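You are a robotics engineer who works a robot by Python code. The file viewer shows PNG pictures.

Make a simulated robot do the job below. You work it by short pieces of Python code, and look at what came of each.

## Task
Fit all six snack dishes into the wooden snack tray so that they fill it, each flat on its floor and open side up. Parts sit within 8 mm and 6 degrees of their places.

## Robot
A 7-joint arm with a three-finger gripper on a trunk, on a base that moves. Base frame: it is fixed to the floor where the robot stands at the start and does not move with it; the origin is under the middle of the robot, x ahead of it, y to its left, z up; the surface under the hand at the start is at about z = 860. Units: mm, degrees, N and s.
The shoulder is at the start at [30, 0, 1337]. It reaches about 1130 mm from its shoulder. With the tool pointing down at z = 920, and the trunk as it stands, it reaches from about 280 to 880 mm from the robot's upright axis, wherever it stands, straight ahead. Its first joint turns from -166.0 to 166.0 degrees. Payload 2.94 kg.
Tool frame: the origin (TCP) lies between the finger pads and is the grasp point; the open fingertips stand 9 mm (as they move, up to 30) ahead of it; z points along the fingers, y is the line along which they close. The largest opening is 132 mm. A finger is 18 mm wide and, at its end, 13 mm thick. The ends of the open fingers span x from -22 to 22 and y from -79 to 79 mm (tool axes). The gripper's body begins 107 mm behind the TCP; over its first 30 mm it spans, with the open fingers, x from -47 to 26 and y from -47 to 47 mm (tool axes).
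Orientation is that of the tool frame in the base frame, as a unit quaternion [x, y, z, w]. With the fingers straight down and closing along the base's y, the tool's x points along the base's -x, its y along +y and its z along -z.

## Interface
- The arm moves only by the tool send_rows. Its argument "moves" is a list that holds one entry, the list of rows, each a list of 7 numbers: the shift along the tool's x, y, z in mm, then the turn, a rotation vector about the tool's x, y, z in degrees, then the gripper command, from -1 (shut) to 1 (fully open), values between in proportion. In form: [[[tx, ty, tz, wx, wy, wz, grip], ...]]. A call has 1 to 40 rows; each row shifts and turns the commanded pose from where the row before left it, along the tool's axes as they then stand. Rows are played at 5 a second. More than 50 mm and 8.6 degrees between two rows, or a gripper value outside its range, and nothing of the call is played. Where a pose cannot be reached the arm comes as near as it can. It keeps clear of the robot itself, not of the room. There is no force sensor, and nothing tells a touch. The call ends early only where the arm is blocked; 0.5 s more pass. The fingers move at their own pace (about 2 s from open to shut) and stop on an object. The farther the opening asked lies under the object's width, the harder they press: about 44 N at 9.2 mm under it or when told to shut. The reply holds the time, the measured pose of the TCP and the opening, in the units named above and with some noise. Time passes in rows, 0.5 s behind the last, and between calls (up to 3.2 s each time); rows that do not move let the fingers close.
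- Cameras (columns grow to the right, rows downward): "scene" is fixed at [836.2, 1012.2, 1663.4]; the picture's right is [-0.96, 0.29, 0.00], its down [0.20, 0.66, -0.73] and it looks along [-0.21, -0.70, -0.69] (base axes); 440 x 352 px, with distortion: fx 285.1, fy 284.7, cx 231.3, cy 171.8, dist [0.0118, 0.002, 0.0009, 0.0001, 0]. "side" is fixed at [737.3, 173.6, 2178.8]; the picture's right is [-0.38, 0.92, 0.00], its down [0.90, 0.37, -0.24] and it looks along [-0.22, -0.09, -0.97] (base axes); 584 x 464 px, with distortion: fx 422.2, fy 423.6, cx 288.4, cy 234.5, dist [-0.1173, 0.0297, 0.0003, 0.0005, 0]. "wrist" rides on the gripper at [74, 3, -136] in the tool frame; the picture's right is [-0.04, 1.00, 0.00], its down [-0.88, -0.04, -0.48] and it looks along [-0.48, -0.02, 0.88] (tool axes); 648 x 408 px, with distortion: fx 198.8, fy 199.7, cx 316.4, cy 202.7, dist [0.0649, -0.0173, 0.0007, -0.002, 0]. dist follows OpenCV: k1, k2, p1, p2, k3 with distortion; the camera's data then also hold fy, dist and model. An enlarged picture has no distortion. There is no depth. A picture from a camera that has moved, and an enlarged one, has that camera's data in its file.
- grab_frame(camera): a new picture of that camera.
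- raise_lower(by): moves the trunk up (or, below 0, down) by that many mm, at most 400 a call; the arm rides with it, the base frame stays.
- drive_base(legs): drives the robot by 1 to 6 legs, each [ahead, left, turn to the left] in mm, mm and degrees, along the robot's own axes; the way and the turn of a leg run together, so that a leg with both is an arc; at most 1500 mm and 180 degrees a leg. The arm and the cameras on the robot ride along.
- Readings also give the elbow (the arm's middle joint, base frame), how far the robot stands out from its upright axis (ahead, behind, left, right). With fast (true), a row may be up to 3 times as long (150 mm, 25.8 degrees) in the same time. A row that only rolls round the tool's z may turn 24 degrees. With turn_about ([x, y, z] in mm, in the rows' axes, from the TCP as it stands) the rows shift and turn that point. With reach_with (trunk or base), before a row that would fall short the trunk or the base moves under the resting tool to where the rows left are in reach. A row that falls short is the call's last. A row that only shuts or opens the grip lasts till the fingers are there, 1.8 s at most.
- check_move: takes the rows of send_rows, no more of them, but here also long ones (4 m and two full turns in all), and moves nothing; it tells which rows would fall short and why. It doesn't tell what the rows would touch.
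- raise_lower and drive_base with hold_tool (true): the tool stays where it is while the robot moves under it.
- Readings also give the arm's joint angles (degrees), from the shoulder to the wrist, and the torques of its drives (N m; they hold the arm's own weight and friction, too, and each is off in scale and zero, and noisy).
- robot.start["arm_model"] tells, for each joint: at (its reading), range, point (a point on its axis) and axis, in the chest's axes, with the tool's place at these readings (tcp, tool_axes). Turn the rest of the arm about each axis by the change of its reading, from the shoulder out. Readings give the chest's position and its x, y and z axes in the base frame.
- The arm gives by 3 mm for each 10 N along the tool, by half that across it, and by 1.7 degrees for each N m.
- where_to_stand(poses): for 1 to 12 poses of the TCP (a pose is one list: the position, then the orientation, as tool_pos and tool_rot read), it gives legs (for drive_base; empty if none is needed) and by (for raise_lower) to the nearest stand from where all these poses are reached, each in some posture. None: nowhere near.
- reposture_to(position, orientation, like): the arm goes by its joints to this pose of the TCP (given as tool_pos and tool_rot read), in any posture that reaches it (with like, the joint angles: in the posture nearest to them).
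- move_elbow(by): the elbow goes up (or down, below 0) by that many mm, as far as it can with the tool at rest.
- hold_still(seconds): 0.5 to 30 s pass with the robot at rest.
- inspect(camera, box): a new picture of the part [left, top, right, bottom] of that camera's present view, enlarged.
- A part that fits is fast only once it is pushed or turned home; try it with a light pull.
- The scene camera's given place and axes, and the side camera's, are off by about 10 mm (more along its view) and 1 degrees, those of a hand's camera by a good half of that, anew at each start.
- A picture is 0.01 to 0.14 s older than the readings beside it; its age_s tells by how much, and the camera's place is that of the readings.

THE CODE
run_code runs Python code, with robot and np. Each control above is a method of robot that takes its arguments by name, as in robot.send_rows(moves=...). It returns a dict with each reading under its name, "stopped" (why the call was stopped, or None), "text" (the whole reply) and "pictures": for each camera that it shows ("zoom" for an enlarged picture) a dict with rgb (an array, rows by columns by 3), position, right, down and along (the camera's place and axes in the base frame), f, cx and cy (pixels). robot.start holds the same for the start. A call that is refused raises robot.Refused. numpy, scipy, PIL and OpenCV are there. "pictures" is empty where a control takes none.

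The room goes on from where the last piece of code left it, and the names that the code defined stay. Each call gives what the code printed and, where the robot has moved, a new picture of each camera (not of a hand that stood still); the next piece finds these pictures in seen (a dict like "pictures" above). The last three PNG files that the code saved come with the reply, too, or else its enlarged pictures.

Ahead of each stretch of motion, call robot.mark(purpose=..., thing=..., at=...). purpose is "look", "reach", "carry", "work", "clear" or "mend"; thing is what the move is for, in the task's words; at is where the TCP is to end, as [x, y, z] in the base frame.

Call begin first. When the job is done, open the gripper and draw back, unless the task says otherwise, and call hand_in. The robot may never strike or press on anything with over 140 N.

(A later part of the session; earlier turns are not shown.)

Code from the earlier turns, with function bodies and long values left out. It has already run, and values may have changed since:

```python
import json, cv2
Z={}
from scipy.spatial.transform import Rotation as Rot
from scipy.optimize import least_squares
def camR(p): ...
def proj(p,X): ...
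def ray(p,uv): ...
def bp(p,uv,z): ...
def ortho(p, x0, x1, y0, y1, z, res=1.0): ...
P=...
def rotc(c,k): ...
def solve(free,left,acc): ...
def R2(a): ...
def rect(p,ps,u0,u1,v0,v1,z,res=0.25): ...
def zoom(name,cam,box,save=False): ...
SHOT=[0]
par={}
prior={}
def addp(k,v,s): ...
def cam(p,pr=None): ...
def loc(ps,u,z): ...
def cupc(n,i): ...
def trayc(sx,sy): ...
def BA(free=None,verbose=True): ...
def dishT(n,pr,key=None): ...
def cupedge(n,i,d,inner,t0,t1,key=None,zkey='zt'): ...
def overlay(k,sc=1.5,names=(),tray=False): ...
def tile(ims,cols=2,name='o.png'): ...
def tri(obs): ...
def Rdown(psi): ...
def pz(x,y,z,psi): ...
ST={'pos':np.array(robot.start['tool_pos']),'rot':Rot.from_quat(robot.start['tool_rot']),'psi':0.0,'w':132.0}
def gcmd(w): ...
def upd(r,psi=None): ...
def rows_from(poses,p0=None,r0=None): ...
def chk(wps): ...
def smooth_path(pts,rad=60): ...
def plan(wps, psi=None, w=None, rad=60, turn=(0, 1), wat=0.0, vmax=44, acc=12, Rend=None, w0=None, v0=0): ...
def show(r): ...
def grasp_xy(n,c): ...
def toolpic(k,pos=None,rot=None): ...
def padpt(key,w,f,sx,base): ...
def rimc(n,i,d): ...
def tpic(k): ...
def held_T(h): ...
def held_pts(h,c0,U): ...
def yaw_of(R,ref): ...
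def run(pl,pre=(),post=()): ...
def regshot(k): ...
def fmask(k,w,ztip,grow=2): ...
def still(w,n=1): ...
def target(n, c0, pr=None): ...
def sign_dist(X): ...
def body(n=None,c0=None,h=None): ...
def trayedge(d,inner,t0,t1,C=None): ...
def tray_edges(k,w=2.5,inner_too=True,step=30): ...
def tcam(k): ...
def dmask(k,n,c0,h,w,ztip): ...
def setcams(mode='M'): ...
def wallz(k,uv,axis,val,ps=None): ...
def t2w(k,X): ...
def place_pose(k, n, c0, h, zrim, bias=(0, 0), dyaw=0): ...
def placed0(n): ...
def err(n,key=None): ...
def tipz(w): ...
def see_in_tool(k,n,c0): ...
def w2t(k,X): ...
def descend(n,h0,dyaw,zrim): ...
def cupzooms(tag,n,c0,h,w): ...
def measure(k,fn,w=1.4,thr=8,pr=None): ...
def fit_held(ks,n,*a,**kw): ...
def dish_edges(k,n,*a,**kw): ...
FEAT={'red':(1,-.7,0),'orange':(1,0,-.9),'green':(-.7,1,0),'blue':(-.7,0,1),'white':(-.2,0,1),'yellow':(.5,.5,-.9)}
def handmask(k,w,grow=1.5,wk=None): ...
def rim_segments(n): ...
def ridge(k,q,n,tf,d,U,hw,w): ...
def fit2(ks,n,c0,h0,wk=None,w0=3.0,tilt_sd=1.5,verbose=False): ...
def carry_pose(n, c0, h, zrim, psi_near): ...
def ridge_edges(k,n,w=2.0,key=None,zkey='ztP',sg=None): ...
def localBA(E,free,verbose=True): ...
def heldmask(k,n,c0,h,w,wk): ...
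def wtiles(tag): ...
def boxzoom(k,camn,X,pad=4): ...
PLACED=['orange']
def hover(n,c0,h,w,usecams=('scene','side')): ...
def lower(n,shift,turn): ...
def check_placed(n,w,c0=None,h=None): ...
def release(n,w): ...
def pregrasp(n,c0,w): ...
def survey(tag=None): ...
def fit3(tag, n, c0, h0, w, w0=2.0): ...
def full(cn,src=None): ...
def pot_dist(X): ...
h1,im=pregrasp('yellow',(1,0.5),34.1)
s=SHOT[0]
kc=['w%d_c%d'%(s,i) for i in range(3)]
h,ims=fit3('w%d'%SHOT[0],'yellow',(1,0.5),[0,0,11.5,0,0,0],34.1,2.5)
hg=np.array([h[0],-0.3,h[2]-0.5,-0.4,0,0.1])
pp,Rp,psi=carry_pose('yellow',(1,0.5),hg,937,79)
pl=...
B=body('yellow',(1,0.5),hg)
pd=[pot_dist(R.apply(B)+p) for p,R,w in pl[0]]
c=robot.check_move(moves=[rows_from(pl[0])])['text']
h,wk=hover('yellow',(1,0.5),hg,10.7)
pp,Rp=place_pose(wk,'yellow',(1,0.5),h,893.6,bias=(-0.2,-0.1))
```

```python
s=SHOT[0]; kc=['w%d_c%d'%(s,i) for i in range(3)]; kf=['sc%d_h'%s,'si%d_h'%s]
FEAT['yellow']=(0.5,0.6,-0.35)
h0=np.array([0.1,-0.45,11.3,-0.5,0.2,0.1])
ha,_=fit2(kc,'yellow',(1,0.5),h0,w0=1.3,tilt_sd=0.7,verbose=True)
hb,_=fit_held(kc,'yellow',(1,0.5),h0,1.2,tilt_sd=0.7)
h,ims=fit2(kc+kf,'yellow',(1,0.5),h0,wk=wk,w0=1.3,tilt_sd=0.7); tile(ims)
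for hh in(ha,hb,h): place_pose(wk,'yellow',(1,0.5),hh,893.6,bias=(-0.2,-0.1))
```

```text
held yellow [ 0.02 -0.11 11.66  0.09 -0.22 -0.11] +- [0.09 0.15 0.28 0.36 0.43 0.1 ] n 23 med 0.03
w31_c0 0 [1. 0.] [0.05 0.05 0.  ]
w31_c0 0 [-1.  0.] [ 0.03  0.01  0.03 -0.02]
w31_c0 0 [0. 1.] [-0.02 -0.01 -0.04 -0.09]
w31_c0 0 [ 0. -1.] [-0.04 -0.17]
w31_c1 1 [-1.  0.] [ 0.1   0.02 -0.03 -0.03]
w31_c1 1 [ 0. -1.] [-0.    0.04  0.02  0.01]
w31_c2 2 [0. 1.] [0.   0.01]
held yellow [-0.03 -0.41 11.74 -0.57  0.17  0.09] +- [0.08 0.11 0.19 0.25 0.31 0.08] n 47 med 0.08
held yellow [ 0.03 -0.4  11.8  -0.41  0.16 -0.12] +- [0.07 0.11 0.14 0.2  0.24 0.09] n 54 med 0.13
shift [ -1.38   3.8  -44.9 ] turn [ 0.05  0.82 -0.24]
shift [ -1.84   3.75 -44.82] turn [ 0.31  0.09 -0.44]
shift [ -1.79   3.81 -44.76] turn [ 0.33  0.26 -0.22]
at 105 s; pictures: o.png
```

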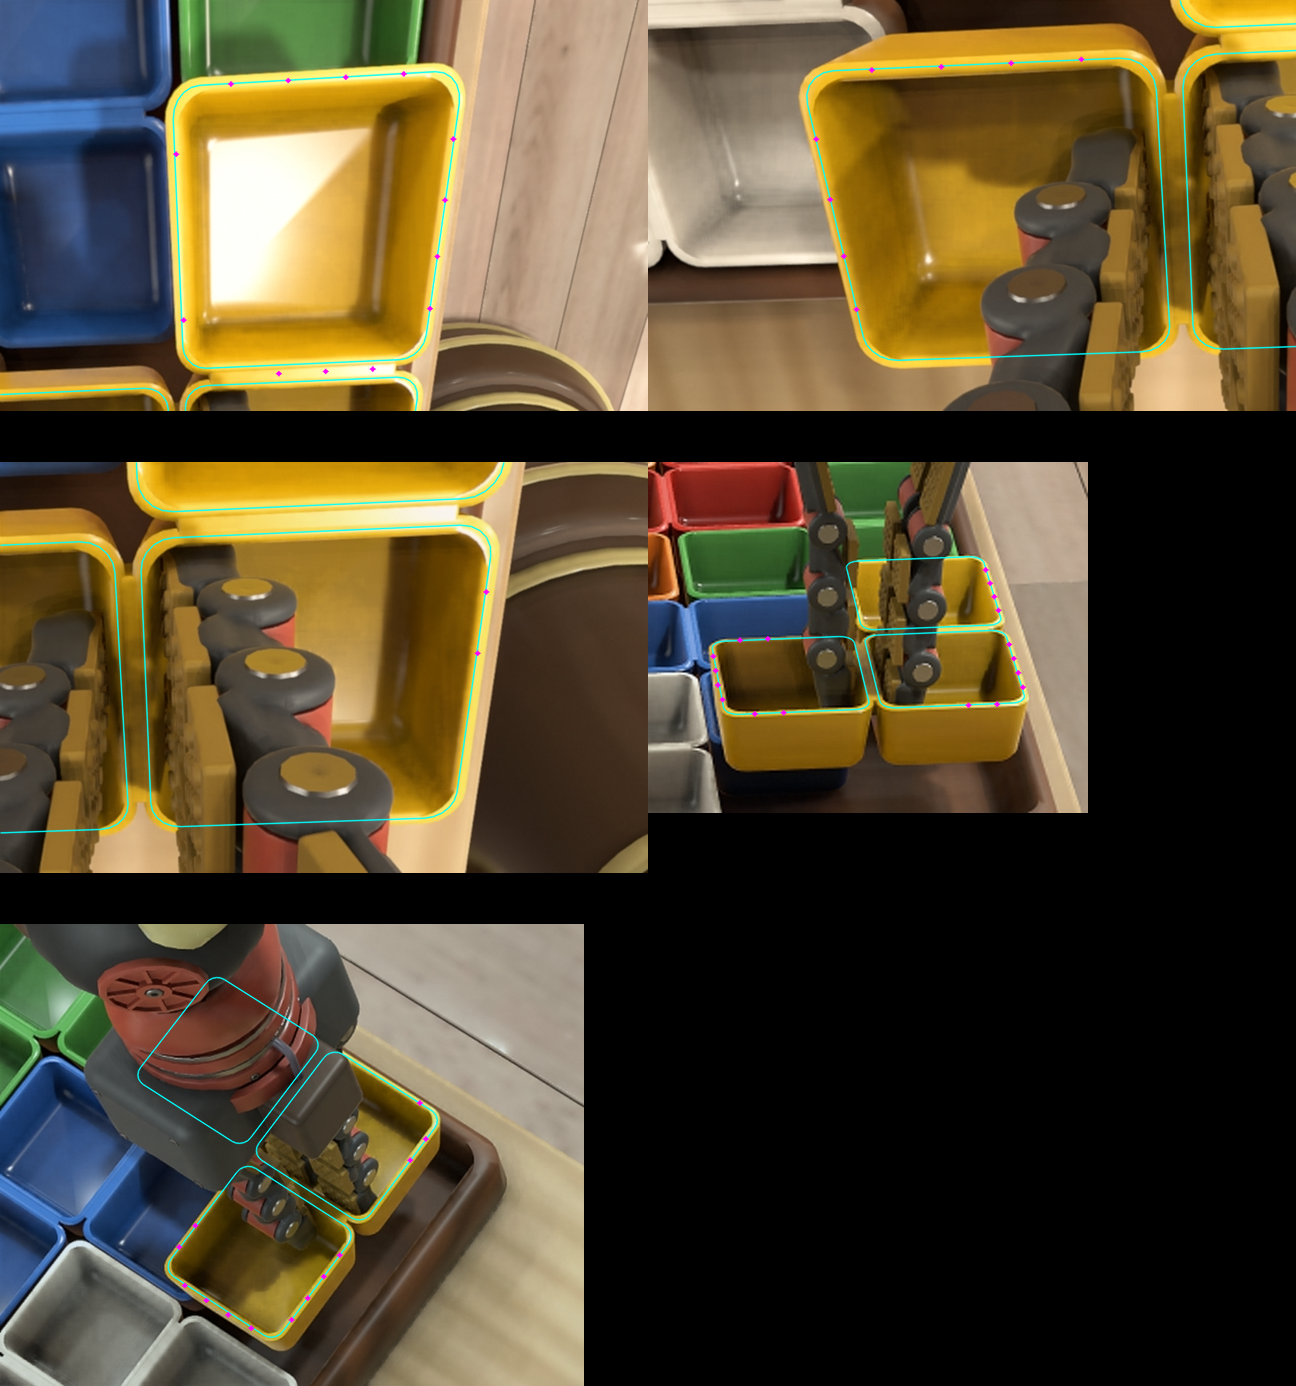

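```python
r=lower('yellow',np.array([-1.75,3.75,-44.7]),np.array([0.3,0.25,-0.28]))
prior.pop('shot%d'%SHOT[0],None)
check_placed('yellow',10.7)
```

```text
t 107.1 stopped None cmd [ 401.31 -234.71  902.59] psi 78.38 read-cmd [ 1.29 -2.99  2.61] [-0.08 -0.04  0.58] width 10.7 
  q [58.3, 40.7, 36.6, 72.8, 0.4, 29.5, -137.2] tq [0.8, -37.51, -31.78, -7.43, 0.0, 0.17, 0.18] chest [48.3, 282.7, 1336.3]
given cam - cmd cam [ 2.13 -1.79  3.43] [-0.21 -0.04  0.57]
rms pts 0 edges 0.3217182383437368 27
rms pts 0 edges 0.3237854293823909 28
yellowP [ 421.81 -303.17   78.75] +- [0.21 0.21 0.17]
zyellow [893.32] +- [0.28]
rms pts 0 edges 0.31962086293893527 29
yellow off its place (tray axes) [0.64 0.17] yaw -0.01
at 107 s; pictures: scene, wrist, side, o.png
```

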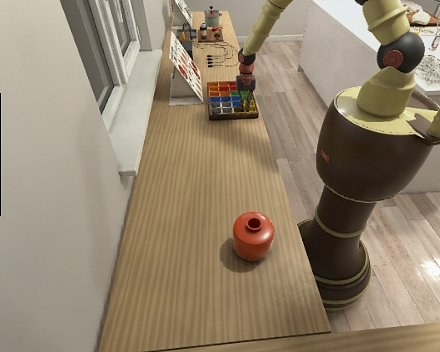

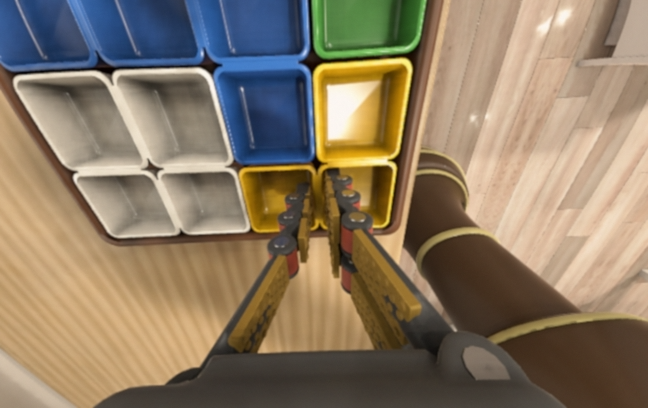

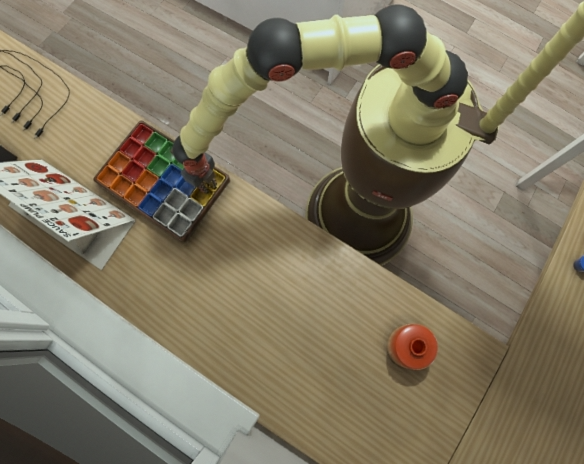

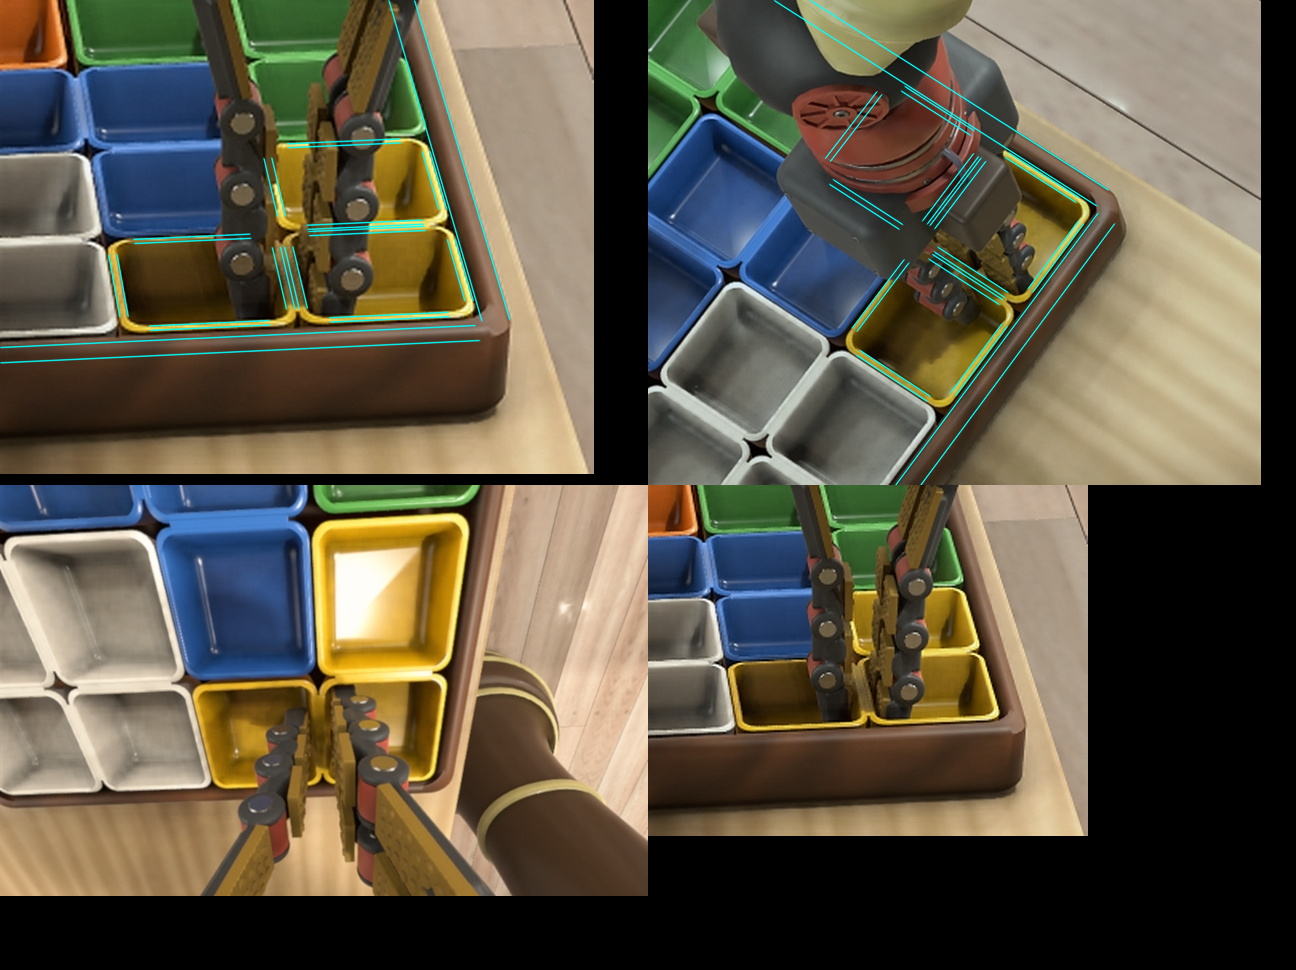

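```python
end=np.array([400.,-50.,1150.])
robot.mark(purpose='clear',thing='yellow snack dish',at=[float(v) for v in end])
pl=plan([ST['pos']+[0,0,110],end],w=132,w0=32,wat=75,rad=60)
r=run(pl,pre=still(32,2)); PLACED.append('yellow')
ims=survey(); s=SHOT[0]
kt=wtiles('w%d'%s); regshot(kt[0]); setcams()
ks=['si%d_v0x'%s,'si%d_v1x'%s,'sc%d_v0x'%s]
zoom('fin_c1','scene',[203,78,238,122]); zoom('fin_c2','scene',[228,78,263,122]); ks+=['fin_c1','fin_c2']
# height and tilt of each dish, from the two fixed cameras
for n in PLACED:
    E=sum([ridge_edges(k,n,1.5) for k in ks],[]); c=np.mean(P[n],0)*60; Q={k:cam(Z[k]) for k in ks}
    UU=np.array([e[1](par) for e in E]); CC=np.array([Q[e[0]]['position'] for e in E]); DD=np.array([ray(Q[e[0]],e[2])[0] for e in E]); m=loc(par[n+'P'],c,par['ztP'][0])
    def f(x):
        A=(Rot.from_rotvec(np.radians(x[3:])).apply(UU.reshape(-1,3)-m)+m+x[:3]).reshape(-1,2,3)-CC[:,None]; nn=np.cross(A[:,0],A[:,1])
        return (nn*DD).sum(1)/np.linalg.norm(nn,axis=1)*np.linalg.norm(A.mean(1),axis=1)/0.3
    x=least_squares(f,np.zeros(6),loss='cauchy').x; print(n,'rim z %.1f'%(m[2]+x[2]),'tilt',x[3:5],len(E))
t0=par['tray'].copy(); E=sum([tray_edges(k,2.0) for k in ks],[]); localBA(E,['tray']); print('tray moved',par['tray']-t0)
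zoom('fin_s','side',[85,110,240,250]); zoom('fin_c','scene',[165,25,285,135])
tile([Z['fin_s']['rgb'],cv2.resize(Z[ks[2]]['rgb'],None,fx=1.3,fy=1.3),Z['fin_c']['rgb'],ims[1]])
```

```text
t 111.6 stopped None cmd [ 400.  -50. 1150.] psi 78.38 read-cmd [-0.  -2.6  3.3] [-0.07  0.09  0.26] width 131.9 
  q [46.6, 1.2, 35.5, 103.7, 0.1, 39.5, -125.1] tq [0.68, -23.18, -28.52, -8.46, 0.02, 0.16, 0.21] chest [47.2, 286.4, 1336.2]
rms pts 0 edges 0.8352555145894411 748
rms pts 0 edges 0.5655182241137316 726
orange off its place (tray axes) [ 1.64 -0.56] yaw 0.06
red off its place (tray axes) [ 0.6  -0.56] yaw -0.19
green off its place (tray axes) [-0.5  -1.06] yaw 0.1
blue off its place (tray axes) [ 0.48 -0.93] yaw -0.25
white off its place (tray axes) [ 0.15 -0.5 ] yaw -0.08
yellow off its place (tray axes) [ 0.97 -0.61] yaw 0.16
given cam - cmd cam [ 0.   -1.03  3.2 ] [ 0.09 -0.13  0.27]
orange rim z 893.5 tilt [ 0.11 -0.27] 173
red rim z 893.5 tilt [0.1  0.05] 199
green rim z 893.5 tilt [-0.04  0.18] 212
blue rim z 893.4 tilt [ 0.06 -0.04] 233
white rim z 893.3 tilt [-0.16 -0.  ] 197
yellow rim z 893.1 tilt [-0.15 -0.04] 159
tray [ 432.83 -398.28  -11.19] +- [0.08 0.12 0.04]
rms pts 0 edges 1.6265576811471738 86
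tray moved [-0.22 -0.93  0.05]
at 112 s; pictures: scene, wrist, side, o.png
```

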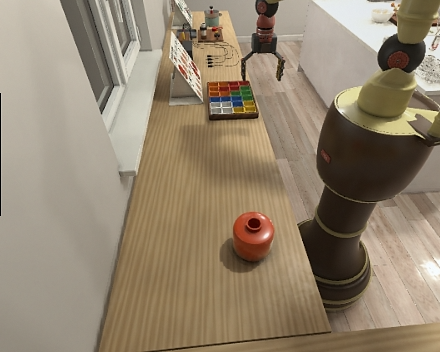

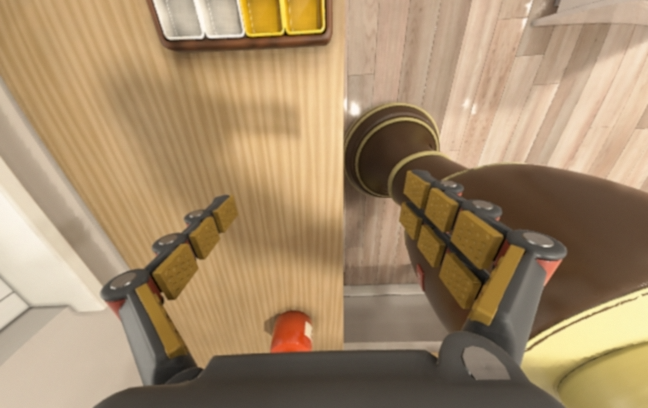

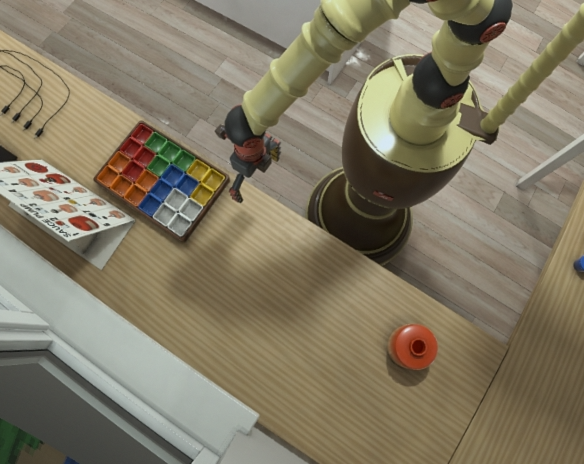

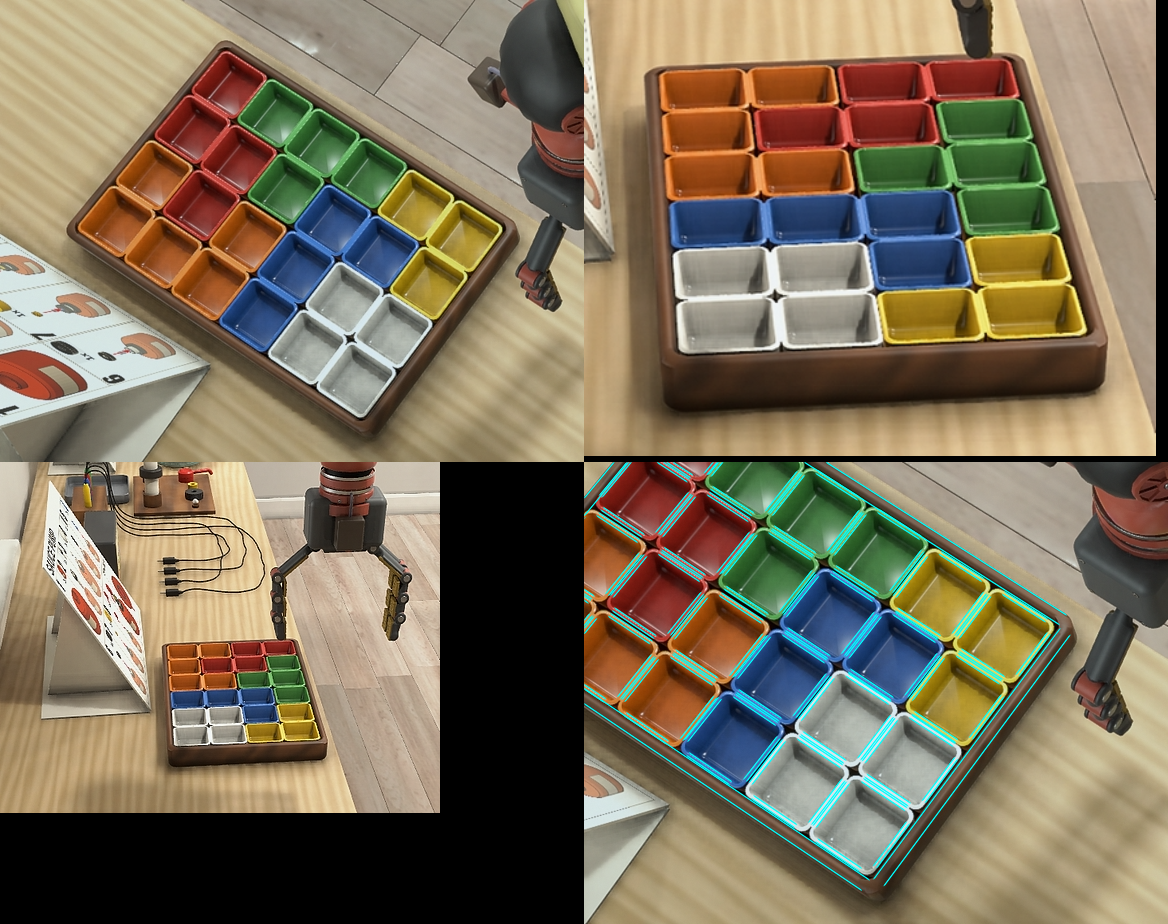

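Request:
hand_in()

```text
Handed in.
```

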